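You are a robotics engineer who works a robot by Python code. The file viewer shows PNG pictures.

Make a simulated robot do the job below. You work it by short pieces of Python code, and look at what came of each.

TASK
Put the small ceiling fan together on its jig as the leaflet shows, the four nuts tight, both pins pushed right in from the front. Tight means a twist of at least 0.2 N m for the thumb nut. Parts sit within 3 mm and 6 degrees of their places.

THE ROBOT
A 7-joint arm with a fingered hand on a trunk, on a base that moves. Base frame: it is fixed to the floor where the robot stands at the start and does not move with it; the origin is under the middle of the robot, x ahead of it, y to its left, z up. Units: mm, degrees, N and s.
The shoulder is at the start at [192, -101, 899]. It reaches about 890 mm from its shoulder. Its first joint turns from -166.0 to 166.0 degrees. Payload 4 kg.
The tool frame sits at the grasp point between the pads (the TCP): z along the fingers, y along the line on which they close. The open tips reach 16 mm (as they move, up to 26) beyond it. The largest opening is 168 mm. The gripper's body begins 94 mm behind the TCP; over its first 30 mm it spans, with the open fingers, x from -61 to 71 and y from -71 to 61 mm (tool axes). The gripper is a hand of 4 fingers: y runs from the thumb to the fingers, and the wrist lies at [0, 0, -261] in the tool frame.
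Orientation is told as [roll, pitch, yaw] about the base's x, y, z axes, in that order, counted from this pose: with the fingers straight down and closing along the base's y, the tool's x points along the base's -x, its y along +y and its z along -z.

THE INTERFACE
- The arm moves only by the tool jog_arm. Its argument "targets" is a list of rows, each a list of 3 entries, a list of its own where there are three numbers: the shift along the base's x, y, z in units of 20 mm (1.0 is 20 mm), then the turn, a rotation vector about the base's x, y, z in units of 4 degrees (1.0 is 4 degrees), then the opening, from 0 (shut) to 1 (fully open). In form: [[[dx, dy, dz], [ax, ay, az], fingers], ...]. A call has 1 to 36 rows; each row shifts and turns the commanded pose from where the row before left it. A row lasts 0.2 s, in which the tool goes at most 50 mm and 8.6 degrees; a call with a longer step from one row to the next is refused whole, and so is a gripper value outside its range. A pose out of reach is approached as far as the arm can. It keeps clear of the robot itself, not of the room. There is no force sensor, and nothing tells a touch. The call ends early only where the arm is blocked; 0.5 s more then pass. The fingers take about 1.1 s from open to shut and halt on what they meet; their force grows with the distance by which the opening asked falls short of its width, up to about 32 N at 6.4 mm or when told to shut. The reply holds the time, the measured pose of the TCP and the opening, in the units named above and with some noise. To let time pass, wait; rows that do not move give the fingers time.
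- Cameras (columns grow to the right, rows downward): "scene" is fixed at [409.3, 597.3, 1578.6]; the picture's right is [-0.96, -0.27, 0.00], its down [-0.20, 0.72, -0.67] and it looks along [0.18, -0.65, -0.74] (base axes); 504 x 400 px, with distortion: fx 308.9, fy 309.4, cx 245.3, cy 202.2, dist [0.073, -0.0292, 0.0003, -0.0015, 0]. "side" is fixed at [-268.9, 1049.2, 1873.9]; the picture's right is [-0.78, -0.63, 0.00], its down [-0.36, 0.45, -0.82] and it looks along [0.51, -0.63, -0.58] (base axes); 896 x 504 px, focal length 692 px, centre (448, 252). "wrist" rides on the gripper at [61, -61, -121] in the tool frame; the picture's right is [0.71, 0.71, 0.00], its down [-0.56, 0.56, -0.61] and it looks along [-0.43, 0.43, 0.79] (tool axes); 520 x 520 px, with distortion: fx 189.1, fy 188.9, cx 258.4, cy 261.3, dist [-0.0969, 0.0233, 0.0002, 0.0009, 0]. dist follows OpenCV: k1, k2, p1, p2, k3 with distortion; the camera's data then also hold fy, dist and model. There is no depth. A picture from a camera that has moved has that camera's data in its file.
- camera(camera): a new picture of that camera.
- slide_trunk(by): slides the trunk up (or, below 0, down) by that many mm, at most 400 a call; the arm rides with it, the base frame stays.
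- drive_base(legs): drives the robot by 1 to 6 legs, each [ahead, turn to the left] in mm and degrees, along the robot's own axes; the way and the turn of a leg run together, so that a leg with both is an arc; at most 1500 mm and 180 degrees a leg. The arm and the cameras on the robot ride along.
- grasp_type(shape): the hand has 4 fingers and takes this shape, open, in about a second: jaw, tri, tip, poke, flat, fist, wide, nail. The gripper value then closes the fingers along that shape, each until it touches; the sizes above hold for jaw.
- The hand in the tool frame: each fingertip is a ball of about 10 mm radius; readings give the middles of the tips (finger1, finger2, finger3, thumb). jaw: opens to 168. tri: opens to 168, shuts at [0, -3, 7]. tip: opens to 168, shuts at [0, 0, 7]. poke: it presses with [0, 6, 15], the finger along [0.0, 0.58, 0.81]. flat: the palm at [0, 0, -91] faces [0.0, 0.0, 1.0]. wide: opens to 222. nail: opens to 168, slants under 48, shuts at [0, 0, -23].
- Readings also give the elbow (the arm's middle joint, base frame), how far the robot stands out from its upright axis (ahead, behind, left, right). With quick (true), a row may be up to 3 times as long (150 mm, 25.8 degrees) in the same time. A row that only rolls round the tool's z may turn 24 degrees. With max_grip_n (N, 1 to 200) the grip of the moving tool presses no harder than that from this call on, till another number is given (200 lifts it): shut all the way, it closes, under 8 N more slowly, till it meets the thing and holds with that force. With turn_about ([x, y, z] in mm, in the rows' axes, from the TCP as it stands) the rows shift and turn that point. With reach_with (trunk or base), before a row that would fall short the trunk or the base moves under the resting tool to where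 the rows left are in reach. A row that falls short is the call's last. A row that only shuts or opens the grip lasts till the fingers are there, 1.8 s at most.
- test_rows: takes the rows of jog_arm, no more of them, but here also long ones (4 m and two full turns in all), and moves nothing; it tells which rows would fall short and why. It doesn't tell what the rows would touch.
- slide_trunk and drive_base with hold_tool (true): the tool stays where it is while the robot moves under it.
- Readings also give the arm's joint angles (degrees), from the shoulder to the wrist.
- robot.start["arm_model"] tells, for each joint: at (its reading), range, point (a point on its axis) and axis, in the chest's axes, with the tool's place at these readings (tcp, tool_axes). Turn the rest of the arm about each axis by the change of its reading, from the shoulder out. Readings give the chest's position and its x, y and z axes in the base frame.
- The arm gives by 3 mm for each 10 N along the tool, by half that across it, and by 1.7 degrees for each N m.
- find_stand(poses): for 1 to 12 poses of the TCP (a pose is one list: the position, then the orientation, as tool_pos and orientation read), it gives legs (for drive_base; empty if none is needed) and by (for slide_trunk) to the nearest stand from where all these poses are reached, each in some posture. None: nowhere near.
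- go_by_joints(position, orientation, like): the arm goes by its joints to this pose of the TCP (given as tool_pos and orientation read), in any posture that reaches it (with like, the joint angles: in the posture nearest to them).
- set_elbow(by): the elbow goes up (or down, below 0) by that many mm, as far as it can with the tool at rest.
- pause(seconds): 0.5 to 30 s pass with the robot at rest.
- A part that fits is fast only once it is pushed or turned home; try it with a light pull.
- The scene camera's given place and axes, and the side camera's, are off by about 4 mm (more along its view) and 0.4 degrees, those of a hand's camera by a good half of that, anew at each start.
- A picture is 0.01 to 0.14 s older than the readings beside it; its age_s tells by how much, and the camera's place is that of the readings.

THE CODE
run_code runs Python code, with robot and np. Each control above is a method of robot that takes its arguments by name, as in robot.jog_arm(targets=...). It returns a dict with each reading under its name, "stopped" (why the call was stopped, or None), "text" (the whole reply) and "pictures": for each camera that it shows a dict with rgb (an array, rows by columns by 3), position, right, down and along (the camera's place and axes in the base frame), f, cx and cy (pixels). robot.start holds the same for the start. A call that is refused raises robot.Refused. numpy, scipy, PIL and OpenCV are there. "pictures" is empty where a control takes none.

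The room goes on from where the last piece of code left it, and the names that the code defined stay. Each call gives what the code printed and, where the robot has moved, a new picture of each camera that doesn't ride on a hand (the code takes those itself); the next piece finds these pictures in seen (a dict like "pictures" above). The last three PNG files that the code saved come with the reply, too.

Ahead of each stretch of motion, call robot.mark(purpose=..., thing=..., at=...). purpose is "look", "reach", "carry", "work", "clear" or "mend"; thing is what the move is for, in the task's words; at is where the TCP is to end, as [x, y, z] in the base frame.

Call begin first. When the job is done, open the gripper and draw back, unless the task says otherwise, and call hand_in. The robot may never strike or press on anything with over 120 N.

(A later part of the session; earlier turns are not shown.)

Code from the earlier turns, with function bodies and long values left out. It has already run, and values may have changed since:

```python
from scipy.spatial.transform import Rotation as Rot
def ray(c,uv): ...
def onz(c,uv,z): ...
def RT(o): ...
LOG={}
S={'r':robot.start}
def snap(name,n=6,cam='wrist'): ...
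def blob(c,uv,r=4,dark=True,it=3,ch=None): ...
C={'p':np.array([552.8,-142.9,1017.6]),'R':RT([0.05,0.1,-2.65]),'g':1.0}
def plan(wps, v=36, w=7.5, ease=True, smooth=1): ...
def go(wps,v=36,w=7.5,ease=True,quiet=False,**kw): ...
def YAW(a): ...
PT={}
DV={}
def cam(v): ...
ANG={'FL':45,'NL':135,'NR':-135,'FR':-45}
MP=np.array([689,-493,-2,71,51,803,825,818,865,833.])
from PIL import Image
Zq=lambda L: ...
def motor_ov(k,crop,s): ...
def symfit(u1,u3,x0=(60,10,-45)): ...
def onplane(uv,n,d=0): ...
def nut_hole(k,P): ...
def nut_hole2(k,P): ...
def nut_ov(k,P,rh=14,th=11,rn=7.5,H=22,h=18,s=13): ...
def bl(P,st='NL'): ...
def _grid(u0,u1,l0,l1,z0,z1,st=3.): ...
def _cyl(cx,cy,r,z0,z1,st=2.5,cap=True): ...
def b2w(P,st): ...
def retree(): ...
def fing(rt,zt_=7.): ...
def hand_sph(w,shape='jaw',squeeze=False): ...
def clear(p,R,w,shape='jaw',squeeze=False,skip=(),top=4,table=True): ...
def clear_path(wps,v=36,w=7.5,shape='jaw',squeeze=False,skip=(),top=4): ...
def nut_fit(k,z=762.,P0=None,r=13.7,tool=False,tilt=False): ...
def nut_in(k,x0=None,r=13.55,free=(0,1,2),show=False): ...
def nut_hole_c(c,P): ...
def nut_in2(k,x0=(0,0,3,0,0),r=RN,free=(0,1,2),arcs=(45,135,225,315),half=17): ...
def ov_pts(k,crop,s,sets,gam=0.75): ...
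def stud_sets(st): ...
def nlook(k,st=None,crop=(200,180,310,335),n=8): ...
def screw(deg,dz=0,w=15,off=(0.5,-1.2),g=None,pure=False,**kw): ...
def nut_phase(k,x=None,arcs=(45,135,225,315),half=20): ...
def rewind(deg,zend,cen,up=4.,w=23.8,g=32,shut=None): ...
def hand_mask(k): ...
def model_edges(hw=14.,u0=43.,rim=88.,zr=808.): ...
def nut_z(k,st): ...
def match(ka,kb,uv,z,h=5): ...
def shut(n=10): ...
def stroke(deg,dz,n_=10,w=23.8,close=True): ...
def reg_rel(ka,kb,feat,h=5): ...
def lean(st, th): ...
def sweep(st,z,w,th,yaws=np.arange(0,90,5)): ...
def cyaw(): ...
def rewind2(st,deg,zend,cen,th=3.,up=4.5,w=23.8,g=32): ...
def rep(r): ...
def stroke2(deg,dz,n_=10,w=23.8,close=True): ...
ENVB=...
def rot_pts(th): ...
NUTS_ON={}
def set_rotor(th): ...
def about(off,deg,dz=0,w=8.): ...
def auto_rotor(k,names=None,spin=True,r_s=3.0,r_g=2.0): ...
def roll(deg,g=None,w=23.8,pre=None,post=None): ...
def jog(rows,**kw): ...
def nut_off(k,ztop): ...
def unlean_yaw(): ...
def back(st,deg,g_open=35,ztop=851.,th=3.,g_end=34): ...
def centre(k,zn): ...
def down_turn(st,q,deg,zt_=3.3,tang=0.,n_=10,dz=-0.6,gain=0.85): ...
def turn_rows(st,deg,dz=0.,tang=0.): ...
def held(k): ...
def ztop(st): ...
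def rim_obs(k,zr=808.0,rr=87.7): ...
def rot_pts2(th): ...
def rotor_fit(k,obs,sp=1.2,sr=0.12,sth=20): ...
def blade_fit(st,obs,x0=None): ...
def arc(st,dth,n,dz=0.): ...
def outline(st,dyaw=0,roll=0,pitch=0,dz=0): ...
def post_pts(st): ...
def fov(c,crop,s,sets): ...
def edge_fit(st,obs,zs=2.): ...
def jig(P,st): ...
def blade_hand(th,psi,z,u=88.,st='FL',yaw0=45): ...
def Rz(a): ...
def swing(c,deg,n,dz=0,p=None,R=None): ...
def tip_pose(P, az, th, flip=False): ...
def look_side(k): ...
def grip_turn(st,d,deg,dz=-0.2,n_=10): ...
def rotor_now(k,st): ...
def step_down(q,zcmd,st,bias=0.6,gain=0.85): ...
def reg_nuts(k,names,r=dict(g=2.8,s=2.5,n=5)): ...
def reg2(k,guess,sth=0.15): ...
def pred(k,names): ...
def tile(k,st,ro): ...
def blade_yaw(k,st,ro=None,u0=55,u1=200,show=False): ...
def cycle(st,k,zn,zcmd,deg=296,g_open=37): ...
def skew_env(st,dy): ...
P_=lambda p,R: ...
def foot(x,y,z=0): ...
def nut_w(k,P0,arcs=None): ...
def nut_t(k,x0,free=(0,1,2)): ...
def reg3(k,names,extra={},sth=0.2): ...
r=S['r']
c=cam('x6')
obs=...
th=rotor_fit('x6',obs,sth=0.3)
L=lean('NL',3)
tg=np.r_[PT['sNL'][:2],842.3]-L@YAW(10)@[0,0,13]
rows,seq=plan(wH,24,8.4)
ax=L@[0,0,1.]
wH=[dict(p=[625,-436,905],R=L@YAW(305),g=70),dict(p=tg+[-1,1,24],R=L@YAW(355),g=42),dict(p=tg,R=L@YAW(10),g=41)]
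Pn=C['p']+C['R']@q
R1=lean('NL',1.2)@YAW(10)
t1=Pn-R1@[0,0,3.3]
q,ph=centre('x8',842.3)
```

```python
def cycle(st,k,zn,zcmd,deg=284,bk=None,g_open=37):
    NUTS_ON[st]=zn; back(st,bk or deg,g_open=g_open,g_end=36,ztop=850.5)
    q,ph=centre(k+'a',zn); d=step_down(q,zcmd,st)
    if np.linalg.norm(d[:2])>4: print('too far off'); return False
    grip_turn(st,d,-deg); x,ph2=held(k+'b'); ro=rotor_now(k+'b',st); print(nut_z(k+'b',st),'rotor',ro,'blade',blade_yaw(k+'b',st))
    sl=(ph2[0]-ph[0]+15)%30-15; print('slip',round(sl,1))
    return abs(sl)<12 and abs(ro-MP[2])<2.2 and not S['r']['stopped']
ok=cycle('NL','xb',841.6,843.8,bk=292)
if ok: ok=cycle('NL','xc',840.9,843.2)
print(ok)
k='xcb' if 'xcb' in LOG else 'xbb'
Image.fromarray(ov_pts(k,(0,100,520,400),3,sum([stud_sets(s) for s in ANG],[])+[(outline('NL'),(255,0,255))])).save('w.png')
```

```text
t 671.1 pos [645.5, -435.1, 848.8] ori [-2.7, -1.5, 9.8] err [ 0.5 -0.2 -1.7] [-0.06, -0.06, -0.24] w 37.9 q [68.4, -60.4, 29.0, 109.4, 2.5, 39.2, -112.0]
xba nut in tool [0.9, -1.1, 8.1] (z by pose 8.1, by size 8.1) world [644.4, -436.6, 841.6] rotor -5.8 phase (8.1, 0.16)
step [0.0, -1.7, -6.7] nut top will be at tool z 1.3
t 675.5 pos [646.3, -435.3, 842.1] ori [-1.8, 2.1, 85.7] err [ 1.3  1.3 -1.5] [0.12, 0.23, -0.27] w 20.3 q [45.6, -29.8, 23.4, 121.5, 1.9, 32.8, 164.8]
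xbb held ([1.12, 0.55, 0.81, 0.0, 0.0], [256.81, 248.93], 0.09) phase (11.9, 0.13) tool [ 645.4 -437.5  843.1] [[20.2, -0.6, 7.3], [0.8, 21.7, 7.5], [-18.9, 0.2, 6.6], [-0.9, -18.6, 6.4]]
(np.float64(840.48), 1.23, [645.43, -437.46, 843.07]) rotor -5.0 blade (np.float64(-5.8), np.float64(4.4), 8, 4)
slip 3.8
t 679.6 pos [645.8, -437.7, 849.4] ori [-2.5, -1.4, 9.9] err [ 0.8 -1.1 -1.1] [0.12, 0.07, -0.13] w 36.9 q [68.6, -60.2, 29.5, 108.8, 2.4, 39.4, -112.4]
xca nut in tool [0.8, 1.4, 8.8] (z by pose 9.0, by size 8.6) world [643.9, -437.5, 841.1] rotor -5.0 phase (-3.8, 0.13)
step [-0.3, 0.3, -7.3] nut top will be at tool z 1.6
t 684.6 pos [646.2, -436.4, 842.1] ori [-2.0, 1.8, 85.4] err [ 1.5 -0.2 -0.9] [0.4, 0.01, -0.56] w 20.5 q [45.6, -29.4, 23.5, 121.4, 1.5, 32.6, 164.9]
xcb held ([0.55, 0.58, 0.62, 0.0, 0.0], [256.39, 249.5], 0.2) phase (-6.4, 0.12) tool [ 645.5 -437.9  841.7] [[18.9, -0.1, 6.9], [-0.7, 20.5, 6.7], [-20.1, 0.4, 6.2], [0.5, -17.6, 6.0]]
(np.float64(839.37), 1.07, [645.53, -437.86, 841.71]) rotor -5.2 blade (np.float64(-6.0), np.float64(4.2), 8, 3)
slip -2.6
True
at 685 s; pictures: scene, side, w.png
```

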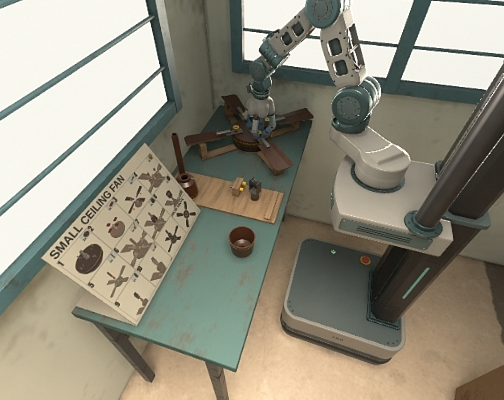

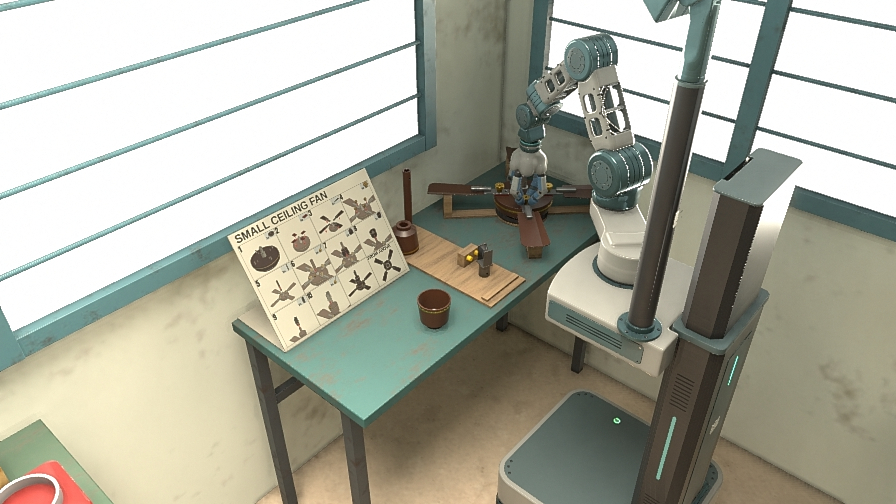

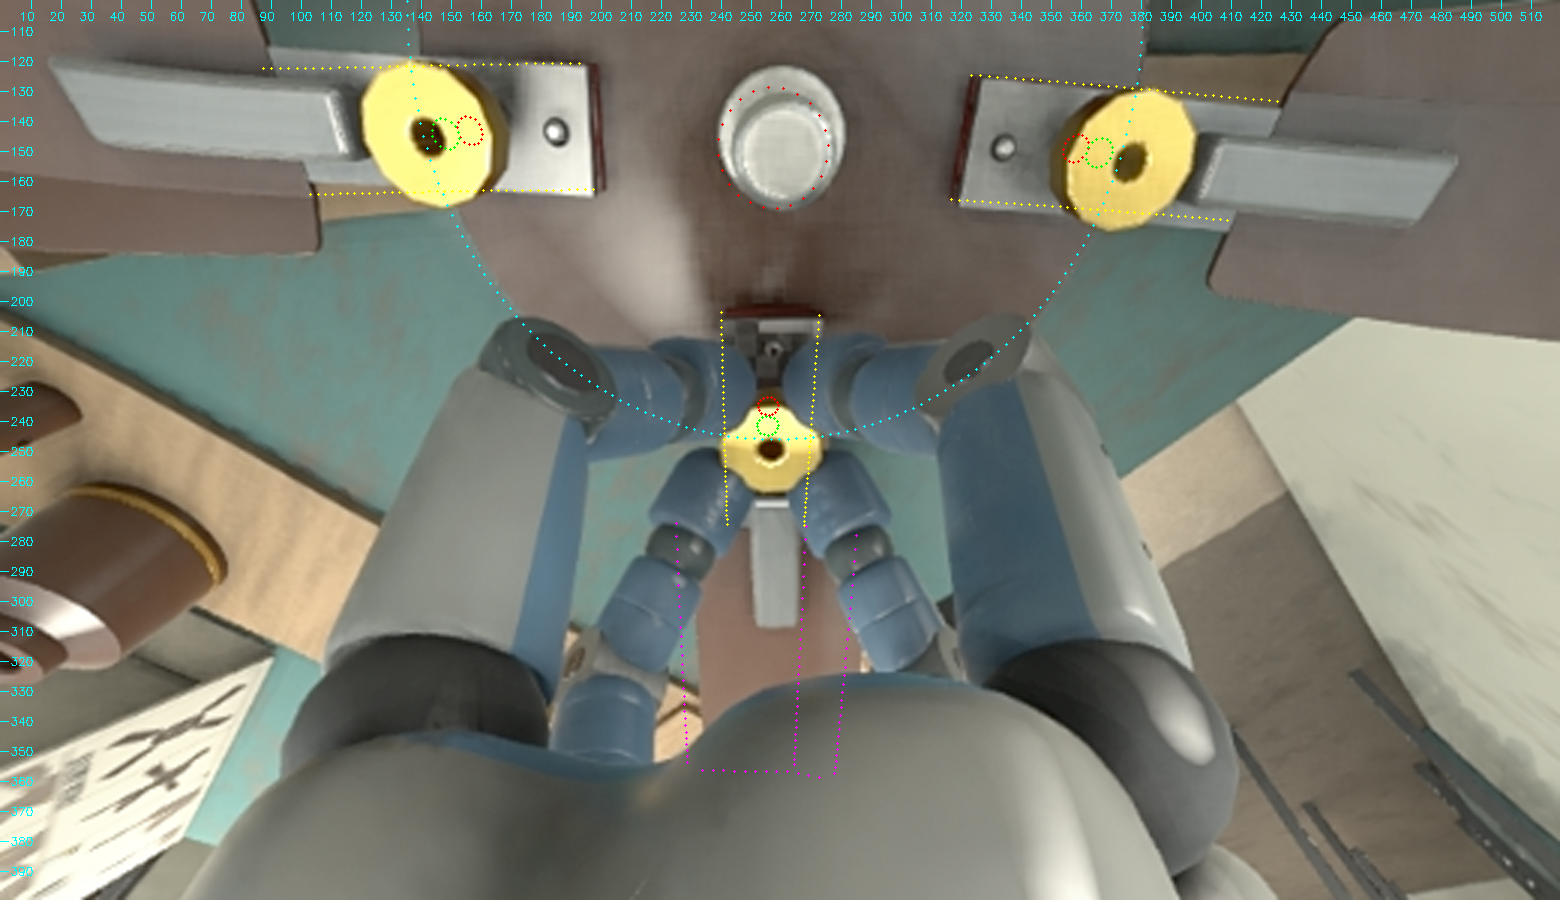

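```python
ok=cycle('NL','xd',840.2,844.2)
if ok: ok=cycle('NL','xe',839.5,844.0)
if ok: ok=cycle('NL','xf',838.9,843.8)
print(ok)
k=[k for k in ('xdb','xeb','xfb') if k in LOG][-1]
Image.fromarray(ov_pts(k,(0,100,520,400),3,sum([stud_sets(s) for s in ANG],[])+[(outline('NL'),(255,0,255))])).save('w.png')
```

```text
t 688.6 pos [644.9, -436.5, 851.3] ori [-2.4, -1.5, 10.0] err [ 0.2 -0.3  0.8] [0.23, -0.01, -0.03] w 37.3 q [70.9, -63.0, 30.3, 107.1, 2.3, 40.3, -111.9]
xda nut in tool [1.0, 0.8, 11.7] (z by pose 12.0, by size 11.3) world [643.4, -437.8, 840.5] rotor -4.6 phase (10.2, 0.16)
step [-0.4, -0.2, -6.3] nut top will be at tool z 5.5
t 693.0 pos [645.6, -435.2, 843.2] ori [-2.0, 1.9, 85.7] err [ 1.3  1.2 -0.8] [0.3, 0.02, -0.26] w 23.1 q [46.8, -31.2, 23.3, 121.1, 1.7, 33.2, 165.1]
xdb held ([0.13, 0.53, 4.4, 0.0, 0.0], [256.05, 247.1], 0.3) phase (1.6, 0.17) tool [ 645.9 -437.5  843. ] [[20.3, -0.5, 7.2], [-0.4, 19.7, 5.7], [-18.8, -0.1, 5.9], [-0.4, -18.8, 5.7]]
(np.float64(837.18), 0.27, [645.86, -437.46, 843.04]) rotor -5.9 blade (np.float64(-6.0), np.float64(3.4), 8, 3)
slip -8.6
t 697.1 pos [645.7, -437.6, 849.6] ori [-2.5, -1.6, 9.9] err [ 1.4 -1.2 -0.9] [0.15, -0.13, -0.13] w 35.8 q [69.2, -61.0, 29.5, 108.6, 2.4, 39.5, -112.2]
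xea nut in tool [0.2, 1.0, 12.3] (z by pose 12.6, by size 11.7) world [644.9, -437.5, 839.9] rotor -5.6 phase (-13.8, 0.13)
step [0.3, 0.2, -6.5] nut top will be at tool z 5.8
t 702.0 pos [646.2, -436.7, 843.4] ori [-2.1, 1.7, 85.6] err [ 1.6 -0.4 -0.4] [0.49, -0.09, -0.36] w 21.5 q [47.3, -31.8, 23.3, 120.8, 1.4, 33.3, 165.4]
xeb held ([0.26, 1.25, 4.84, 0.0, 0.0], [256.8, 247.31], 0.2) phase (-14.1, 0.13) tool [ 646.  -437.5  844.6] [[20.3, 0.3, 5.8], [-0.3, 21.8, 5.4], [-20.0, -0.1, 5.2], [-0.2, -18.8, 6.9]]
(np.float64(838.92), 0.77, [645.97, -437.48, 844.6]) rotor -5.5 blade (np.float64(-5.6), np.float64(4.0), 9, 4)
slip -0.3
t 706.1 pos [645.6, -436.8, 852.1] ori [-2.4, -1.6, 10.2] err [ 1.  -0.5  1.6] [0.25, -0.11, 0.17] w 37.5 q [69.8, -61.5, 29.5, 108.2, 2.2, 40.0, -112.4]
xfa nut in tool [0.2, 1.1, 13.7] (z by pose 13.7, by size 13.6) world [644.4, -436.9, 839.0] rotor -5.6 phase (2.0, 0.13)
step [0.2, 0.2, -6.7] nut top will be at tool z 7.0
t 711.0 pos [644.2, -436.7, 850.8] ori [-2.2, 2.1, 85.9] err [-0.6 -0.6  7.2] [0.09, -0.16, -0.05] w 22.1 q [46.5, -30.9, 22.1, 121.5, 1.7, 33.8, 164.9]
Traceback (most recent call last):
  File "code323", line 5, in cycle
    grip_turn(st,d,-deg); x,ph2=held(k+'b'); ro=rotor_now(k+'b',st); print(nut_z(k+'b',st),'rotor',ro,'blade',blade_yaw(k+'b',st))
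                                ~~~~^^^^^^^
  File "code237", line 32, in held
    snap(k,n=6); DV[k]=np.zeros(6); x=nut_in2(k); ph=nut_phase(k); print(k,'held',x,'phase',ph,'tool',toolpose(k)[0],S['r']['fingertips']); return x,ph
                                      ~~~~~~~^^^
  File "code196", line 4, in nut_in2
    x0=np.array(x0,float); uh=nut_hole_c(c,x0[:3]); x0[:3]=onz(c,uh,x0[2])
                              ~~~~~~~~~~^^^^^^^^^^
  File "code194", line 15, in nut_hole_c
    lab,n=ni.label(hole); i=1+np.argmax([(lab==j+1).sum() for j in range(n)]); hm=ni.binary_dilation(lab==i)
                              ~~~~~~~~~^^^^^^^^^^^^^^^^^^^^^^^^^^^^^^^^^^^^^^
ValueError: attempt to get argmax of an empty sequence
at 711 s; pictures: scene, side
```

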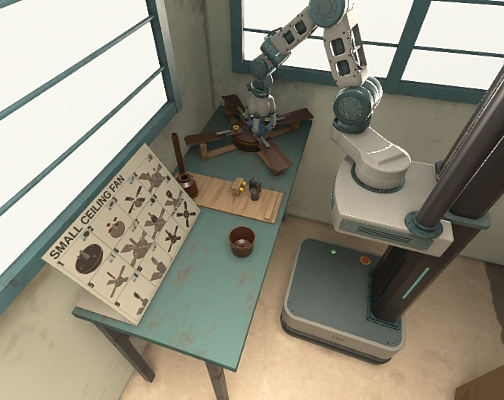

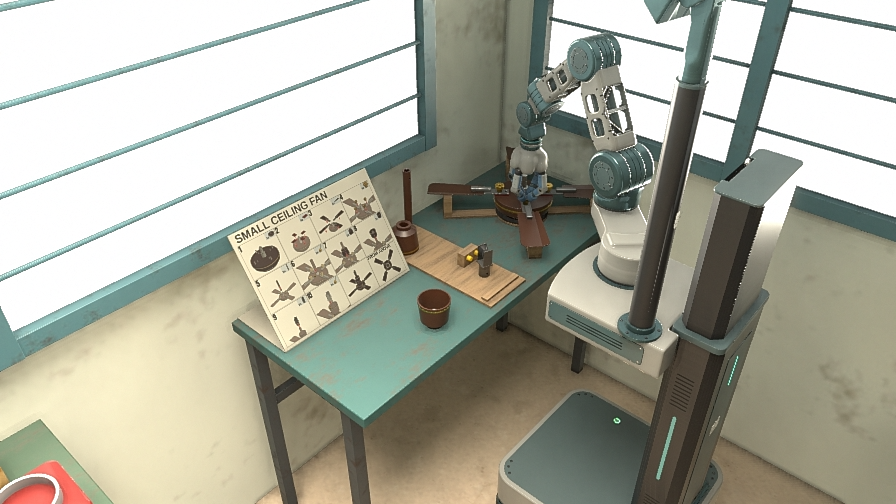

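```python
print(S['r']['fingertips'])
robot.mark(purpose='mend',thing='thumb nut',at=[645,-436.5,851])
go([dict(d=[0,0,7],g=40)],20,8)
q,ph=centre('xg',838.2)
print(reg3('xg',['nFL','gFL','nNR','gNR'],sth=2)); print(blade_yaw('xg','NL',u0=50,u1=120))
Image.fromarray(ov_pts('xg',(0,100,520,400),3,sum([stud_sets(s) for s in ANG],[])+[(outline('NL'),(255,0,255))])).save('w.png')
```

```text
[[14.2, 0.1, 4.2], [0.2, 13.0, 2.8], [-13.8, 0.0, 3.0], [0.0, -13.8, 4.1]]
t 711.6 pos [645.2, -436.4, 851.8] ori [-2.1, 2.1, 85.7] err [ 0.4 -0.3  1.2] [ 0.1 -0.1 -0.3] w 37.4 q [46.3, -30.7, 21.8, 121.2, 1.9, 34.4, 165.1] cz 1088.5
xg nut in tool [-0.6, 1.3, 14.4] (z by pose 14.3, by size 14.5) world [644.7, -436.8, 838.1] rotor -5.9 phase (-4.1, 0.15)
rotor xg [1.1, -0.23, -1.26, -0.02, -0.04, 0.0, -6.42] [0.3, 0.2, -0.4, -0.4, -0.4, 0.0, 0.6, -0.0]
rotor xg [1.26, -0.37, -1.12, -0.01, -0.03, 0.0, -6.41] [0.2, 0.1, -0.3, -0.2, -0.4, -0.2, 0.5, 0.2]
{'nFL': array([149.5, 143.9]), 'gFL': array([188.2, 142.7]), 'nNR': array([367.9, 152.5]), 'gNR': array([329.5, 147.7])}
(np.float64(-6.0), np.float64(3.3), 24, 10)
at 712 s; pictures: scene, side, w.png
```

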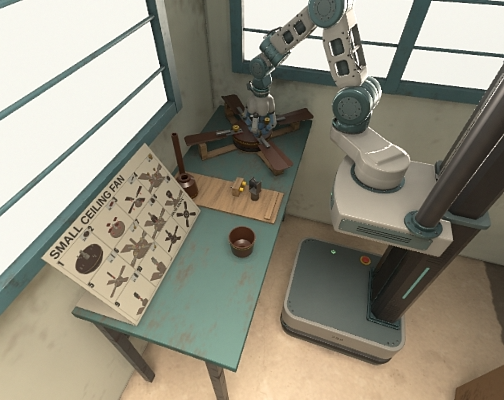

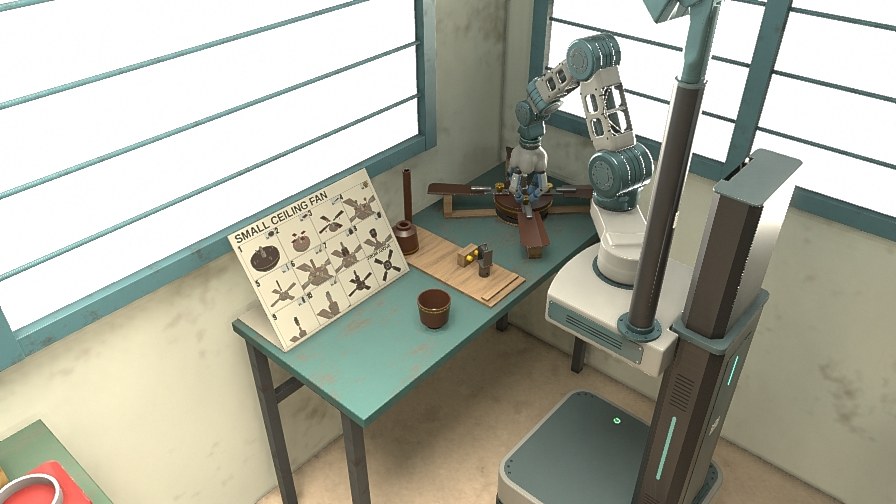

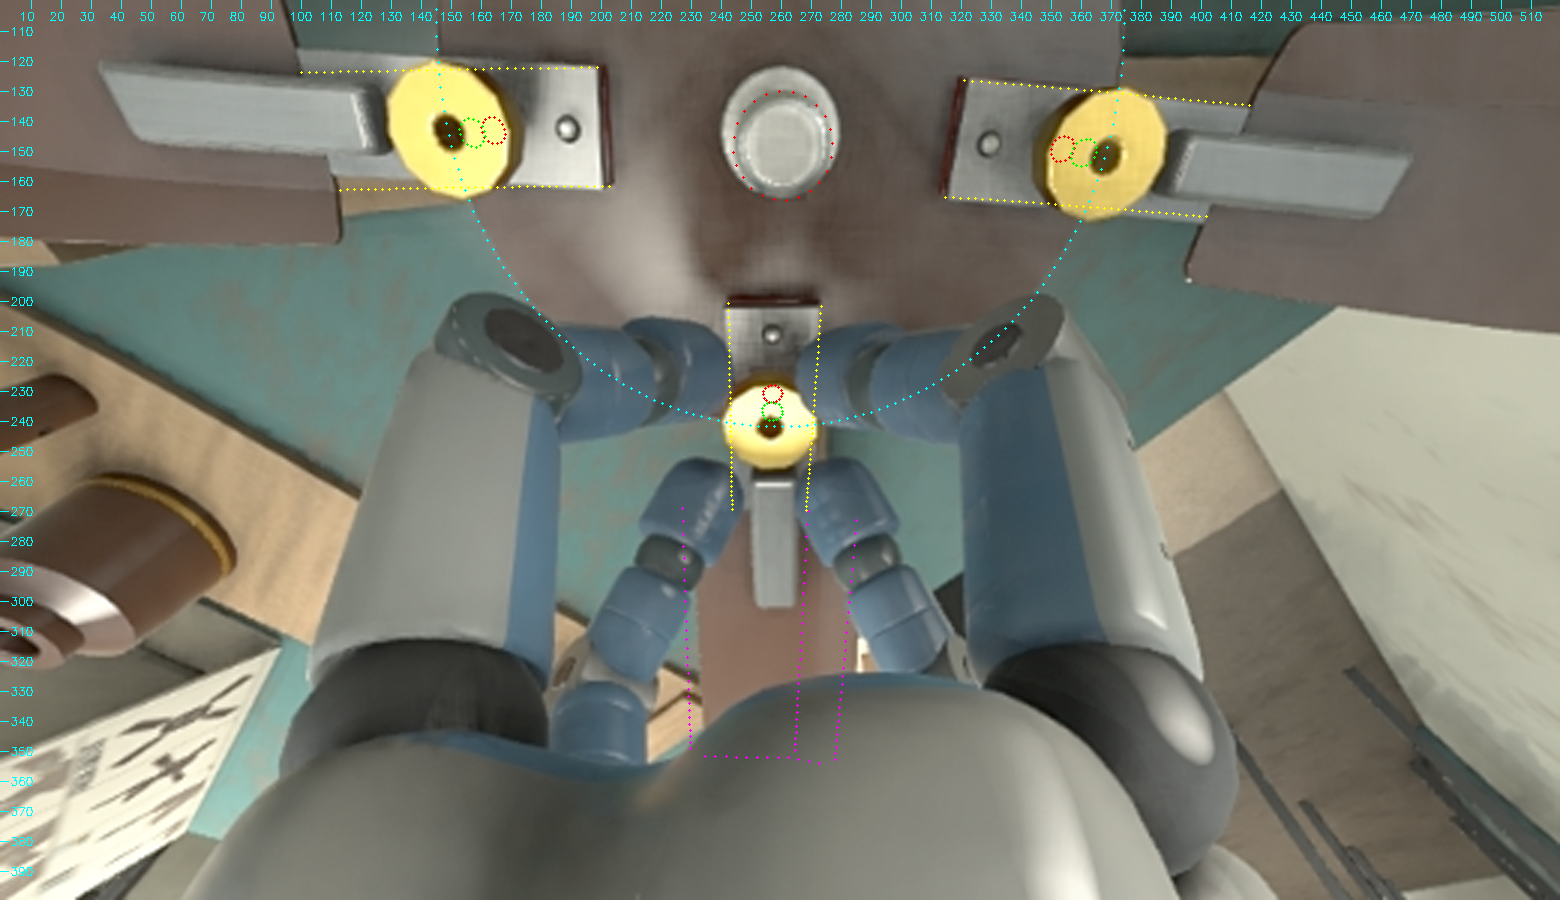

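```python
set_rotor(-6.3); NUTS_ON['NL']=838.1; set_rotor(-6.3); skew_env('NL',3.2)
L=lean('NL',2); ctr=np.r_[PT['sNL'][:2],832.2]
for w_ in (64,72,80):
    for fa in (162,156,150,146):
        R=L@YAW(fa+90); print(w_,fa,clear(ctr-R@[0,0,7],R,w_,top=4))
print(ENVB['rib'].min(0),ENVB['rib'].max(0),ENVB['blade'].min(0),ENVB['blade'].max(0))
```

```text
64 162 [(5.4, 'ribNL', 'th'), (7.2, 'bladeNL', 'th'), (12.0, 'motor', 'f3'), (18.4, 'nutNL', 'f2')]
64 156 [(2.2, 'ribNL', 'th'), (5.0, 'bladeNL', 'th'), (11.9, 'motor', 'f3'), (16.4, 'spindle', 'f2')]
64 150 [(-0.9, 'ribNL', 'th'), (3.9, 'bladeNL', 'th'), (9.9, 'spindle', 'f2'), (11.8, 'motor', 'f3')]
64 146 [(-2.7, 'ribNL', 'th'), (3.8, 'bladeNL', 'th'), (5.8, 'spindle', 'f2'), (11.7, 'motor', 'f3')]
72 162 [(4.6, 'bladeNL', 'th'), (7.1, 'ribNL', 'th'), (12.1, 'motor', 'f3'), (19.8, 'spindle', 'f2')]
72 156 [(3.5, 'ribNL', 'th'), (3.6, 'bladeNL', 'th'), (12.0, 'motor', 'f3'), (15.6, 'spindle', 'f2')]
72 150 [(0.0, 'ribNL', 'th'), (3.6, 'bladeNL', 'th'), (9.7, 'spindle', 'f2'), (11.9, 'motor', 'f3')]
72 146 [(-2.3, 'ribNL', 'th'), (3.5, 'bladeNL', 'th'), (5.4, 'spindle', 'f2'), (11.7, 'motor', 'f3')]
80 162 [(1.5, 'bladeNL', 'th'), (8.8, 'ribNL', 'th'), (12.2, 'motor', 'f3'), (18.6, 'spindle', 'f2')]
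80 156 [(1.5, 'bladeNL', 'th'), (4.7, 'ribNL', 'th'), (12.1, 'motor', 'f3'), (13.7, 'spindle', 'f2')]
80 150 [(0.9, 'ribNL', 'th'), (2.6, 'bladeNL', 'th'), (9.3, 'spindle', 'f2'), (11.9, 'motor', 'f3')]
80 146 [(-1.7, 'ribNL', 'th'), (3.1, 'bladeNL', 'th'), (4.8, 'spindle', 'f2'), (11.8, 'motor', 'f3')]
[ 98.3  -8.  815. ] [157.   8. 825.] [ 44.  -38.3 812. ] [288.   38.3 819.5]
at 712 s; pictures: none, as the robot has not moved
```

```python
robot.mark(purpose='work',thing='blade',at=[645.5,-436.5,839])
jog(roll(160))
R=lean('NL',2.5)@YAW(254); p=C['p']+C['R']@[0,0,14]; t=np.r_[p[:2]+[0.5,0.3],831.5]-R@[0,0,7]
print(t,clear_path([dict(p=t,R=R,g=66,n=3)],8,8))
go([dict(p=t,R=R,g=66,n=3)],8,8)
q,ph=centre('xh',838.1); print(blade_yaw('xh','NL'),S['r']['fingertips'])
def bcheck(k,st,zn):
    """blade skew, with the picture shifted so that the nut is on its stud"""
    DV[k]=np.zeros(6); c=cam(k); uh=np.array(nut_in2(k,tuple(nut_off(k,zn)[1])+(0,0),half=35)[1]); P=onz(c,uh,zn); DV[k]=np.r_[PT['s'+st][:2]-P[:2],0,0,0,0]
    return blade_yaw(k,st),np.round(DV[k][:2],1).tolist()
print(bcheck('xh','NL',838.1))
Image.fromarray(ov_pts('xh',(100,0,420,340),3,sum([stud_sets(s) for s in ANG],[])+[(outline('NL'),(255,0,255))])).save('w.png')
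```

```text
t 713.9 pos [645.9, -436.1, 851.8] ori [2.7, -1.2, -114.3] err [1.1 0.  1.2] [0.14, -0.1, -0.27] w 40.7 q [61.0, -50.9, 26.1, 114.1, 2.3, 37.4, 10.1]
[ 645.6 -436.2  838.5] (4, [(5.4, 'ribNL', 'th', 2), (5.9, 'bladeNL', 'th', 3), (7.7, 'nutNL', 'f2', 0), (11.7, 'motor', 'f3', 3)])
t 715.2 pos [645.5, -436.7, 840.4] ori [2.2, -1.4, -106.5] err [-0.1 -0.5  1.9] [-0.  -0.2 -0.5] w 66.0 q [61.4, -51.0, 28.4, 113.4, 1.8, 36.1, 2.4] cz 1088.5
xh nut in tool [-0.9, -0.3, 2.2] (z by pose 2.0, by size 2.5) world [644.3, -437.5, 837.9] rotor -5.2 phase (10.8, 0.19)
(np.float64(4.2), np.float64(3.7), 29, 24) [[42.8, -0.3, 7.4], [-0.8, 42.5, 6.5], [-43.3, 0.4, 7.9], [0.3, -42.3, 6.5]]
((np.float64(3.6), np.float64(2.9), 29, 24), [1.5, 0.3])
at 715 s; pictures: scene, side, w.png
```

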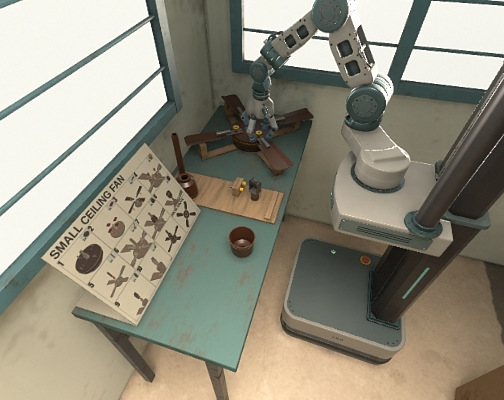

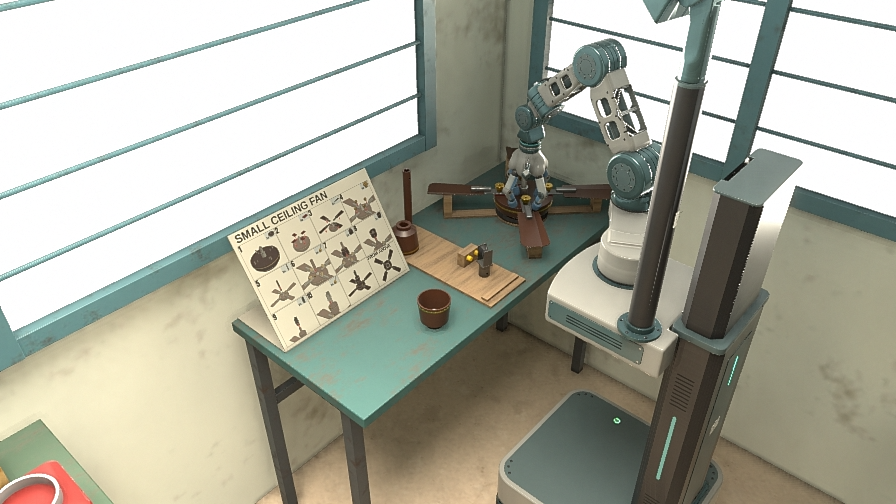

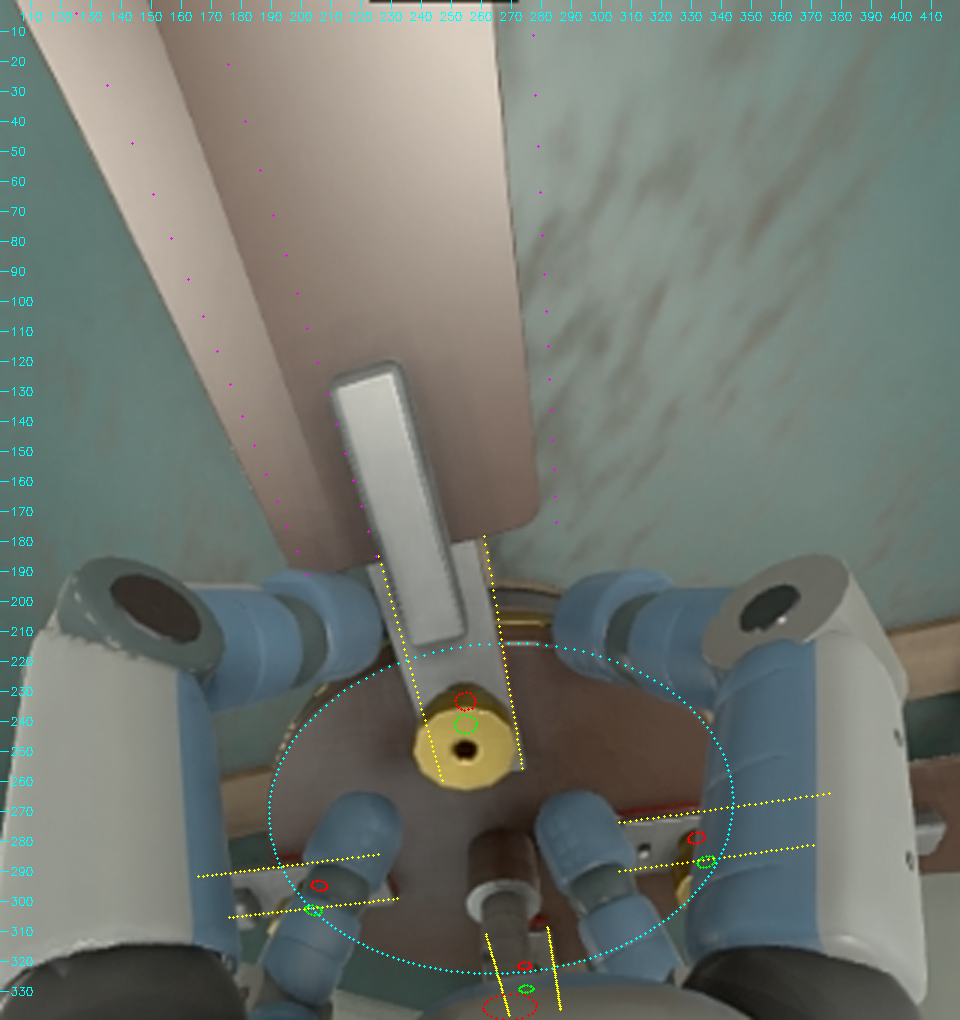

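```python
jog(roll(-14,w=4,pre=[0,0,-0.8]))
snap('xi',n=6); b,_=bcheck('xi','NL',838.1); print(b,_,S['r']['fingertips']); b=(b[0]+b[1])/2
def small_roll(deg,n=2,**kw):
    ax=-C['R'][:,2]; C['R']=Rot.from_rotvec(ax*np.radians(deg)).as_matrix()@C['R']
    return jog([[[0,0,0],(ax*deg/n/4).tolist(),C['g']]]*n,**kw)
for i in range(3):
    if b<0.6: break
    small_roll(-b); snap('xj%d'%i,n=6); bb,_=bcheck('xj%d'%i,'NL',838.1); print(bb,_); b=(bb[0]+bb[1])/2
k=[k for k in ('xi','xj0','xj1','xj2') if k in LOG][-1]
Image.fromarray(ov_pts(k,(100,0,420,340),3,sum([stud_sets(s) for s in ANG],[])+[(outline('NL'),(255,0,255))])).save('w.png')
```

```text
t 716.2 pos [644.4, -438.0, 839.3] ori [2.4, -1.2, -120.2] err [-1.2 -1.8  1.6] [-0.29, 0.09, -0.18] w 66.7 q [62.4, -52.5, 29.0, 112.6, 2.3, 36.4, 16.2]
(np.float64(3.2), np.float64(2.8), 31, 24) [0.1, -1.0] [[42.8, -0.3, 7.4], [-0.8, 42.5, 6.5], [-43.3, 0.4, 7.9], [0.5, -42.8, 6.8]]
t 717.0 pos [643.9, -440.0, 839.9] ori [2.0, -0.9, -123.4] err [-1.7 -3.8  2.2] [0.11, 0.38, -0.39] w 65.2 q [62.1, -51.6, 29.0, 112.4, 2.0, 37.1, 18.9]
(np.float64(3.7), np.float64(3.1), 33, 25) [1.0, 1.9]
t 717.9 pos [642.0, -438.9, 839.5] ori [2.1, -1.0, -126.1] err [-3.6 -2.7  1.8] [-0.1, 0.47, 0.31] w 66.8 q [61.9, -51.3, 28.7, 112.9, 2.0, 36.9, 21.7]
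(np.float64(3.6), np.float64(3.2), 32, 25) [0.4, -0.4]
t 718.7 pos [642.8, -438.8, 840.2] ori [2.6, -1.7, -128.5] err [-2.8 -2.6  2.5] [-1.03, 0.64, 1.31] w 64.6 q [61.1, -51.4, 28.4, 113.3, 3.2, 36.8, 24.1]
(np.float64(3.6), np.float64(2.5), 32, 26) [-0.4, 0.6]
at 719 s; pictures: scene, side, w.png
```

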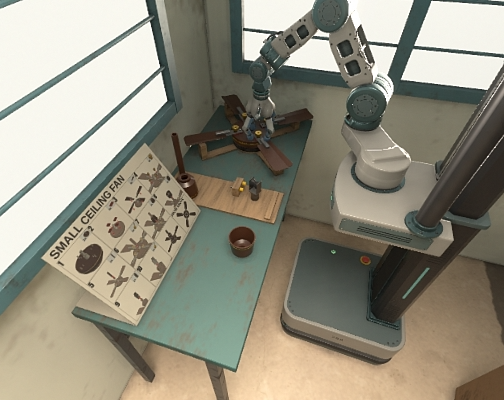

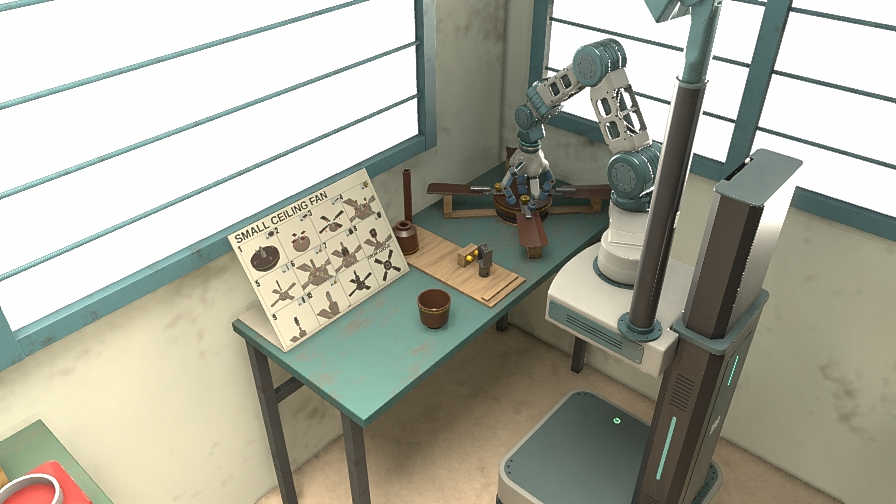

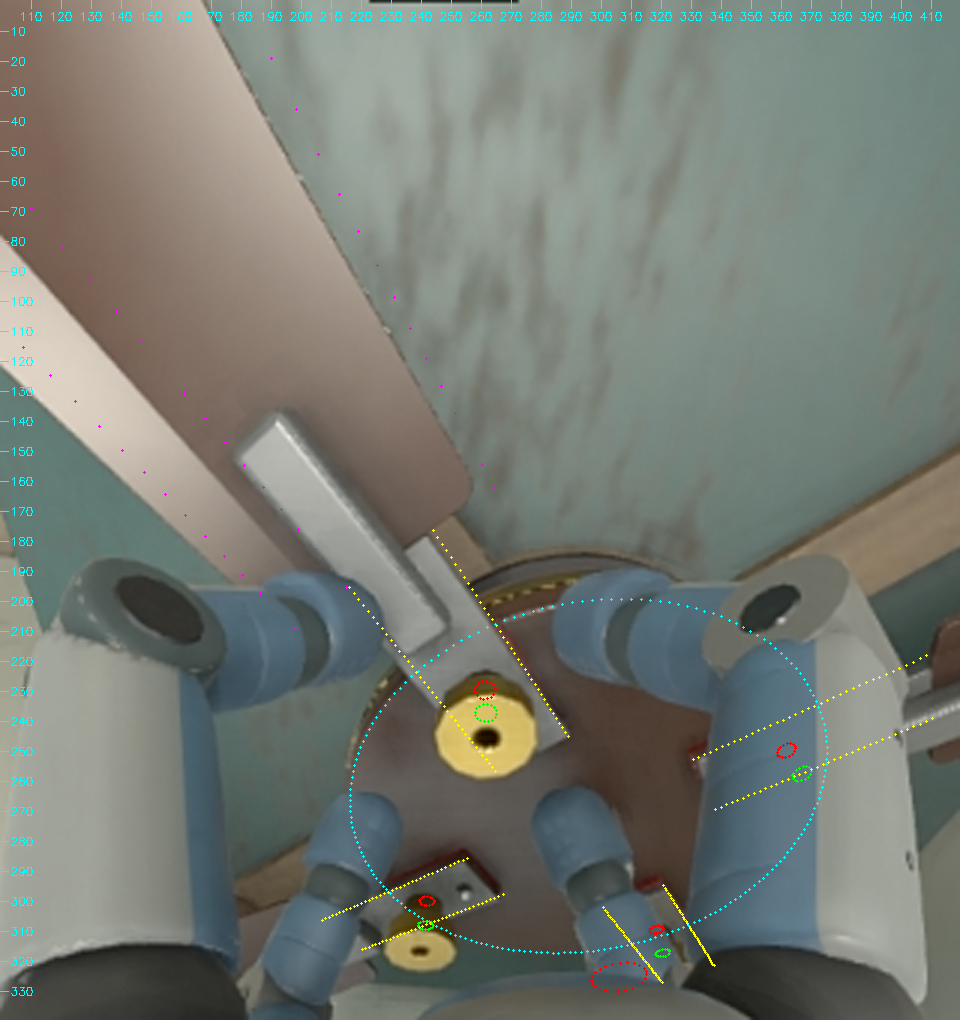

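```python
jog(roll(24,w=7))
q,ph=centre('xk',837.5); print(bcheck('xk','NL',837.5))
for k in ('xbb','xcb','xdb','xeb','xg'):
    DV[k]=np.zeros(6); reg3(k,['nFL','gFL','nNR','gNR'],sth=0.3)
    out=[]
    for st in ('FL','NR'): x,res=nut_w(k,np.r_[PT['s'+st][:2],836.8]); out.append(round(x[2],1))
    c=cam(k); uh=np.array(nut_in2(k,tuple(nut_off(k,839)[1])+(0,0),half=35 if k=='xg' else 17)[1]); v=ray(c,uh)[0]; d=PT['sNL'][:2]-c['position'][:2]; t=(d@v[:2])/(v[:2]@v[:2]); print(k,out,'NL by ray',np.round(c['position']+v*t,1))
print(nut_w('xg',np.r_[PT['sNL'][:2],837.5]))
```

```text
t 720.1 pos [645.4, -437.1, 839.1] ori [1.9, -1.6, -106.0] err [-0.2 -0.9  1.4] [-0.11, 0.17, -0.18] w 66.8 q [62.4, -52.6, 29.2, 112.3, 2.1, 36.7, 2.3]
xk nut in tool [0.6, 1.2, 2.4] (z by pose 3.1, by size 1.5) world [647.5, -437.3, 838.1] rotor -7.3 phase (14.4, 0.18)
((np.float64(3.3), np.float64(2.3), 29, 25), [-2.0, 0.6])
rotor xbb [1.54, 0.97, -0.67, 0.01, -0.04, 0.03, -6.56] [0.1, 0.2, -0.3, -0.2, -0.4, -0.1, 0.7, -0.0]
rotor xbb [1.7, 1.09, -0.49, 0.02, -0.04, 0.03, -6.5] [-0.2, 0.2, 0.1, -0.1, -0.6, -0.1, 0.6, -0.1]
xbb [np.float64(838.1), np.float64(837.5)] NL by ray [ 646.1 -436.7  839.5]
rotor xcb [1.55, 0.6, -0.06, 0.01, -0.04, 0.02, -6.49] [0.1, 0.3, -0.4, -0.3, -0.2, -0.1, 0.4, 0.0]
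rotor xcb [1.85, 0.47, 0.32, 0.03, -0.02, 0.01, -6.36] [-0.2, -0.1, 0.1, 0.2, -0.2, -0.2, 0.3, 0.2]
xcb [np.float64(838.0), np.float64(837.8)] NL by ray [ 646.1 -436.8  838.4]
rotor xdb [0.62, 0.59, 0.26, 0.02, -0.01, 0.02, -6.45] [0.1, 0.0, -0.2, 0.0, -0.2, -0.2, 0.3, 0.2]
rotor xdb [0.72, 0.59, 0.29, 0.03, -0.01, 0.02, -6.42] [-0.0, -0.1, -0.1, 0.1, -0.2, -0.3, 0.4, 0.2]
xdb [np.float64(838.3), np.float64(837.3)] NL by ray [ 646.  -436.8  837.5]
rotor xeb [1.12, 0.39, -1.41, 0.01, -0.03, 0.01, -6.35] [0.2, 0.2, -0.2, -0.4, -0.2, -0.1, 0.1, 0.2]
rotor xeb [1.26, 0.38, -1.32, 0.01, -0.03, -0.0, -6.3] [0.0, 0.1, -0.0, -0.2, -0.2, -0.2, 0.2, 0.2]
xeb [np.float64(837.7), np.float64(837.1)] NL by ray [ 645.9 -436.9  836.7]
rotor xg [1.09, -0.24, -1.26, -0.02, -0.04, 0.02, -6.42] [0.3, 0.3, -0.5, -0.5, -0.4, -0.1, 0.6, 0.0]
rotor xg [1.23, -0.37, -1.14, -0.01, -0.03, 0.02, -6.4] [0.2, 0.1, -0.3, -0.2, -0.4, -0.2, 0.5, 0.2]
xg [np.float64(837.6), np.float64(837.4)] NL by ray [ 645.8 -437.   836.3]
(array([ 645.1, -436. ,  835. ]), np.float64(0.1898121109289971))
at 720 s; pictures: scene, side
```

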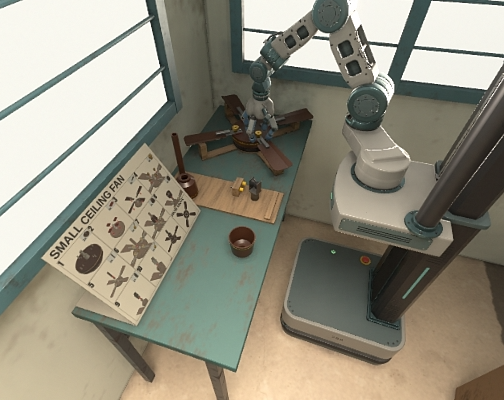

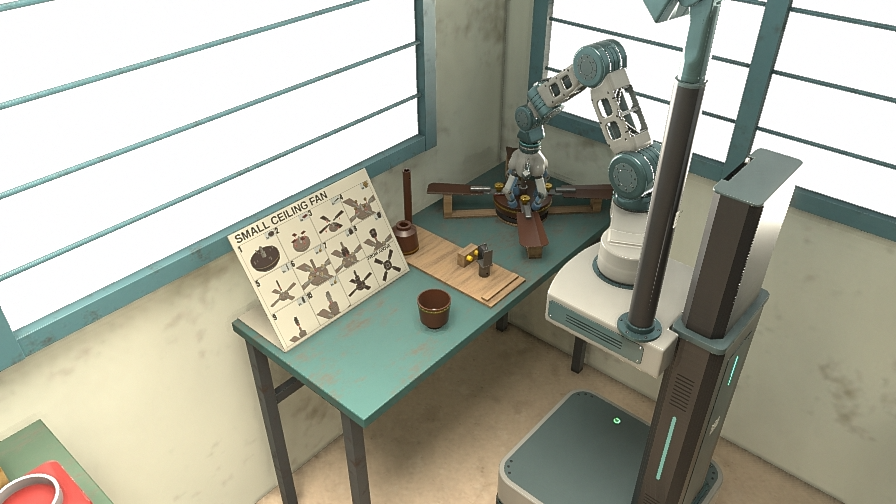

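```python
robot.mark(purpose='mend',thing='thumb nut',at=[645.5,-436.5,840])
NUTS_ON['NL']=836.8; set_rotor(-6.4); skew_env('NL',3.0)
d=0.6*(C['R']@np.r_[q[:2],0]); d[2]=0.3; C['p']=C['p']+d; C['g']=0.
jog([[(d/20).tolist(),[0,0,0],40/168.],[[0,0,0],[0,0,0],0.]],max_grip_n=20)
x,ph=held('y0')
jog(roll(29,w=7),max_grip_n=20)
x,ph=held('y1')
C['g']=66/168.; jog([[[0,0,0],[0,0,0],C['g']]])
robot.mark(purpose='mend',thing='blade',at=[645.5,-436.5,840])
jog(roll(-43,w=9))
snap('y2',n=6); print(bcheck('y2','NL',836.9),unlean_yaw())
```

```text
t 721.7 pos [646.7, -436.0, 838.3] ori [1.8, -1.5, -106.2] err [ 0.4 -0.   0.3] [0.02, 0.24, -0.38] w 37.7 q [62.3, -52.5, 29.4, 112.2, 2.1, 36.7, 2.5]
y0 held ([0.34, 0.65, 1.82, 0.0, 0.0], [256.28, 249.03], 0.19) phase (14.5, 0.17) tool [ 646.8 -437.3  839. ] [[20.1, -0.5, 2.5], [0.2, 18.8, 3.4], [-17.7, 0.0, 2.7], [-0.1, -19.3, 1.2]]
t 723.2 pos [647.0, -436.0, 838.3] ori [1.1, -2.2, -77.5] err [ 0.7 -0.   0.3] [0.06, -0.01, -0.68] w 36.7 q [63.9, -54.3, 29.9, 111.3, 1.9, 36.9, -25.9]
y1 held ([1.51, -0.35, -0.55, 0.0, 0.0], [256.53, 248.99], 0.2) phase (-12.4, 0.15) tool [ 646.1 -437.6  838.2] [[20.1, -0.5, 2.5], [0.2, 18.8, 3.4], [-17.7, 0.0, 2.7], [-0.4, -19.9, 2.9]]
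t 724.9 pos [646.7, -436.0, 838.1] ori [0.9, -2.3, -77.2] err [ 0.4 -0.   0.1] [-0.08, 0.16, -0.39] w 67.3 q [63.8, -54.4, 29.9, 111.4, 2.0, 36.8, -26.1]
t 726.5 pos [647.0, -437.3, 838.4] ori [2.2, -1.1, -120.2] err [ 0.7 -1.3  0.4] [-0.1, 0.2, -0.38] w 66.2 q [61.6, -51.4, 29.0, 112.5, 2.1, 36.8, 16.1]
((np.float64(3.4), np.float64(2.7), 31, 25), [-0.8, 0.0]) -119.79999999812773
at 727 s; pictures: scene, side
```

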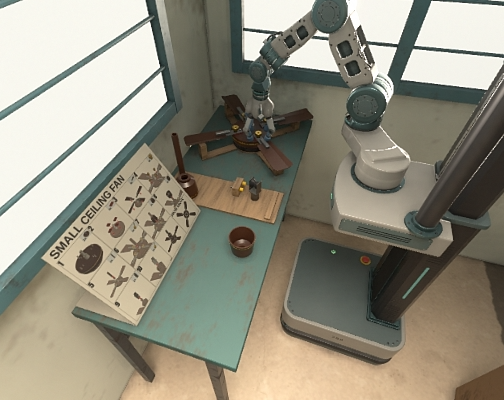

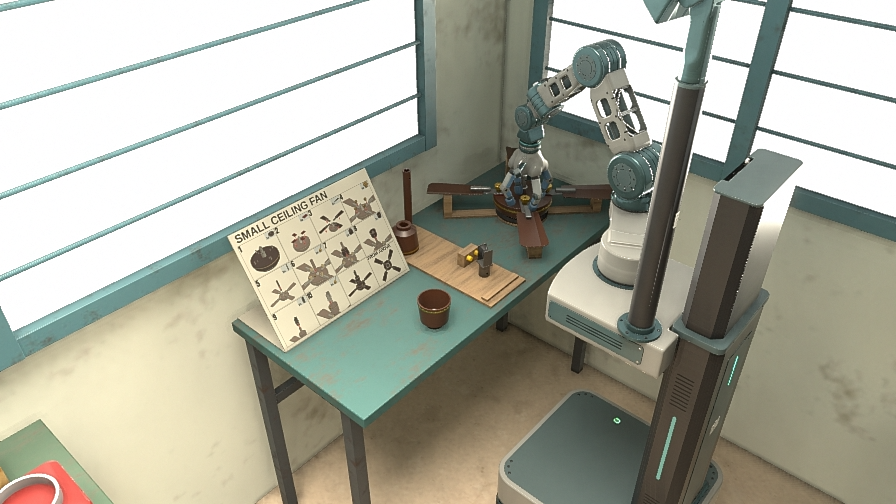

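```python
small_roll(-3.0); snap('y3',n=6); print(bcheck('y3','NL',836.9),unlean_yaw())
Image.fromarray(ov_pts('y3',(100,0,420,340),3,sum([stud_sets(s) for s in ANG],[])+[(outline('NL'),(255,0,255))])).save('w.png')
```

```text
t 727.3 pos [645.2, -438.6, 839.8] ori [2.2, -1.1, -123.2] err [-1.1 -2.6  1.8] [-0.16, 0.31, -0.39] w 64.6 q [61.4, -51.0, 28.6, 112.8, 2.1, 36.9, 18.8]
((np.float64(3.3), np.float64(2.8), 32, 25), [-1.5, 0.4]) -122.79999999834786
at 727 s; pictures: scene, side, w.png
```

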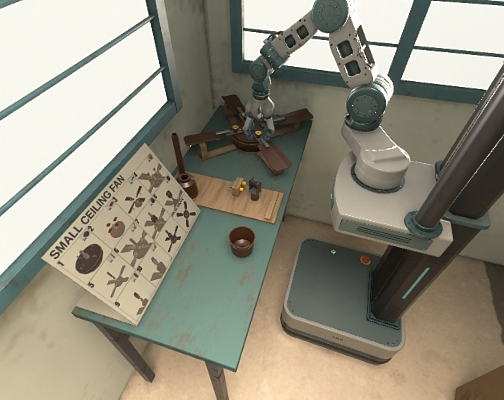

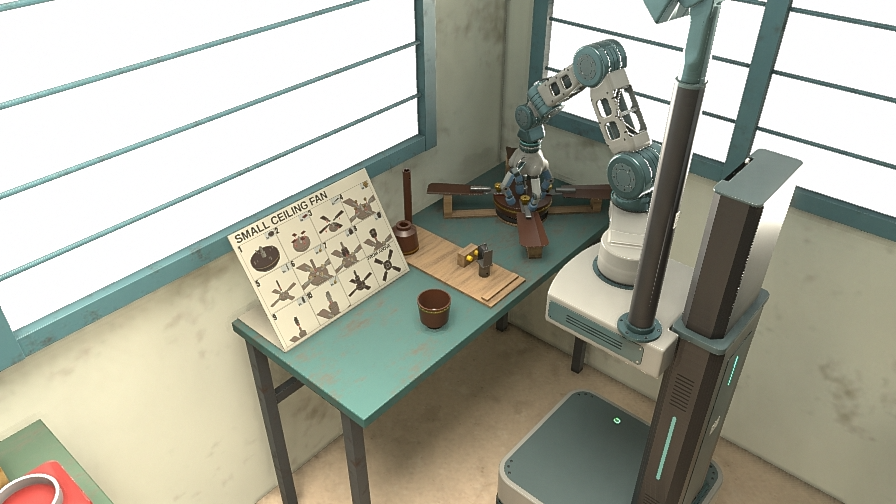

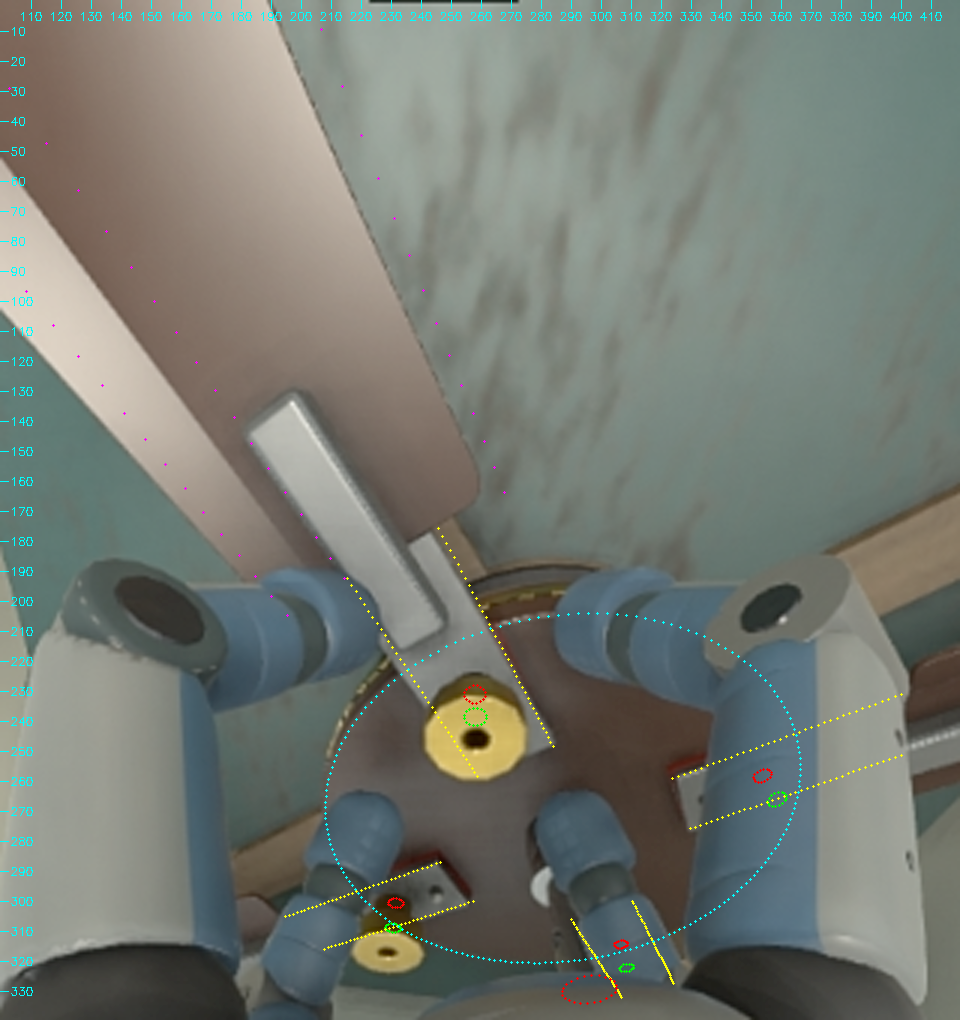

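```python
small_roll(-3.0); snap('y4',n=6); print(bcheck('y4','NL',836.9),unlean_yaw(),S['r']['fingertips'])
```

```text
t 728.0 pos [644.5, -439.7, 839.4] ori [1.9, -1.0, -126.0] err [-1.8 -3.7  1.4] [0.03, 0.61, -0.19] w 66.4 q [61.0, -50.5, 28.7, 112.8, 2.1, 37.1, 21.4]
((np.float64(3.3), np.float64(2.6), 32, 25), [-1.5, -0.2]) -125.79999999858606 [[42.2, -0.1, 7.1], [-0.5, 42.0, 7.1], [-42.2, -0.4, 7.7], [0.0, -43.2, 5.7]]
at 728 s; pictures: scene, side
```

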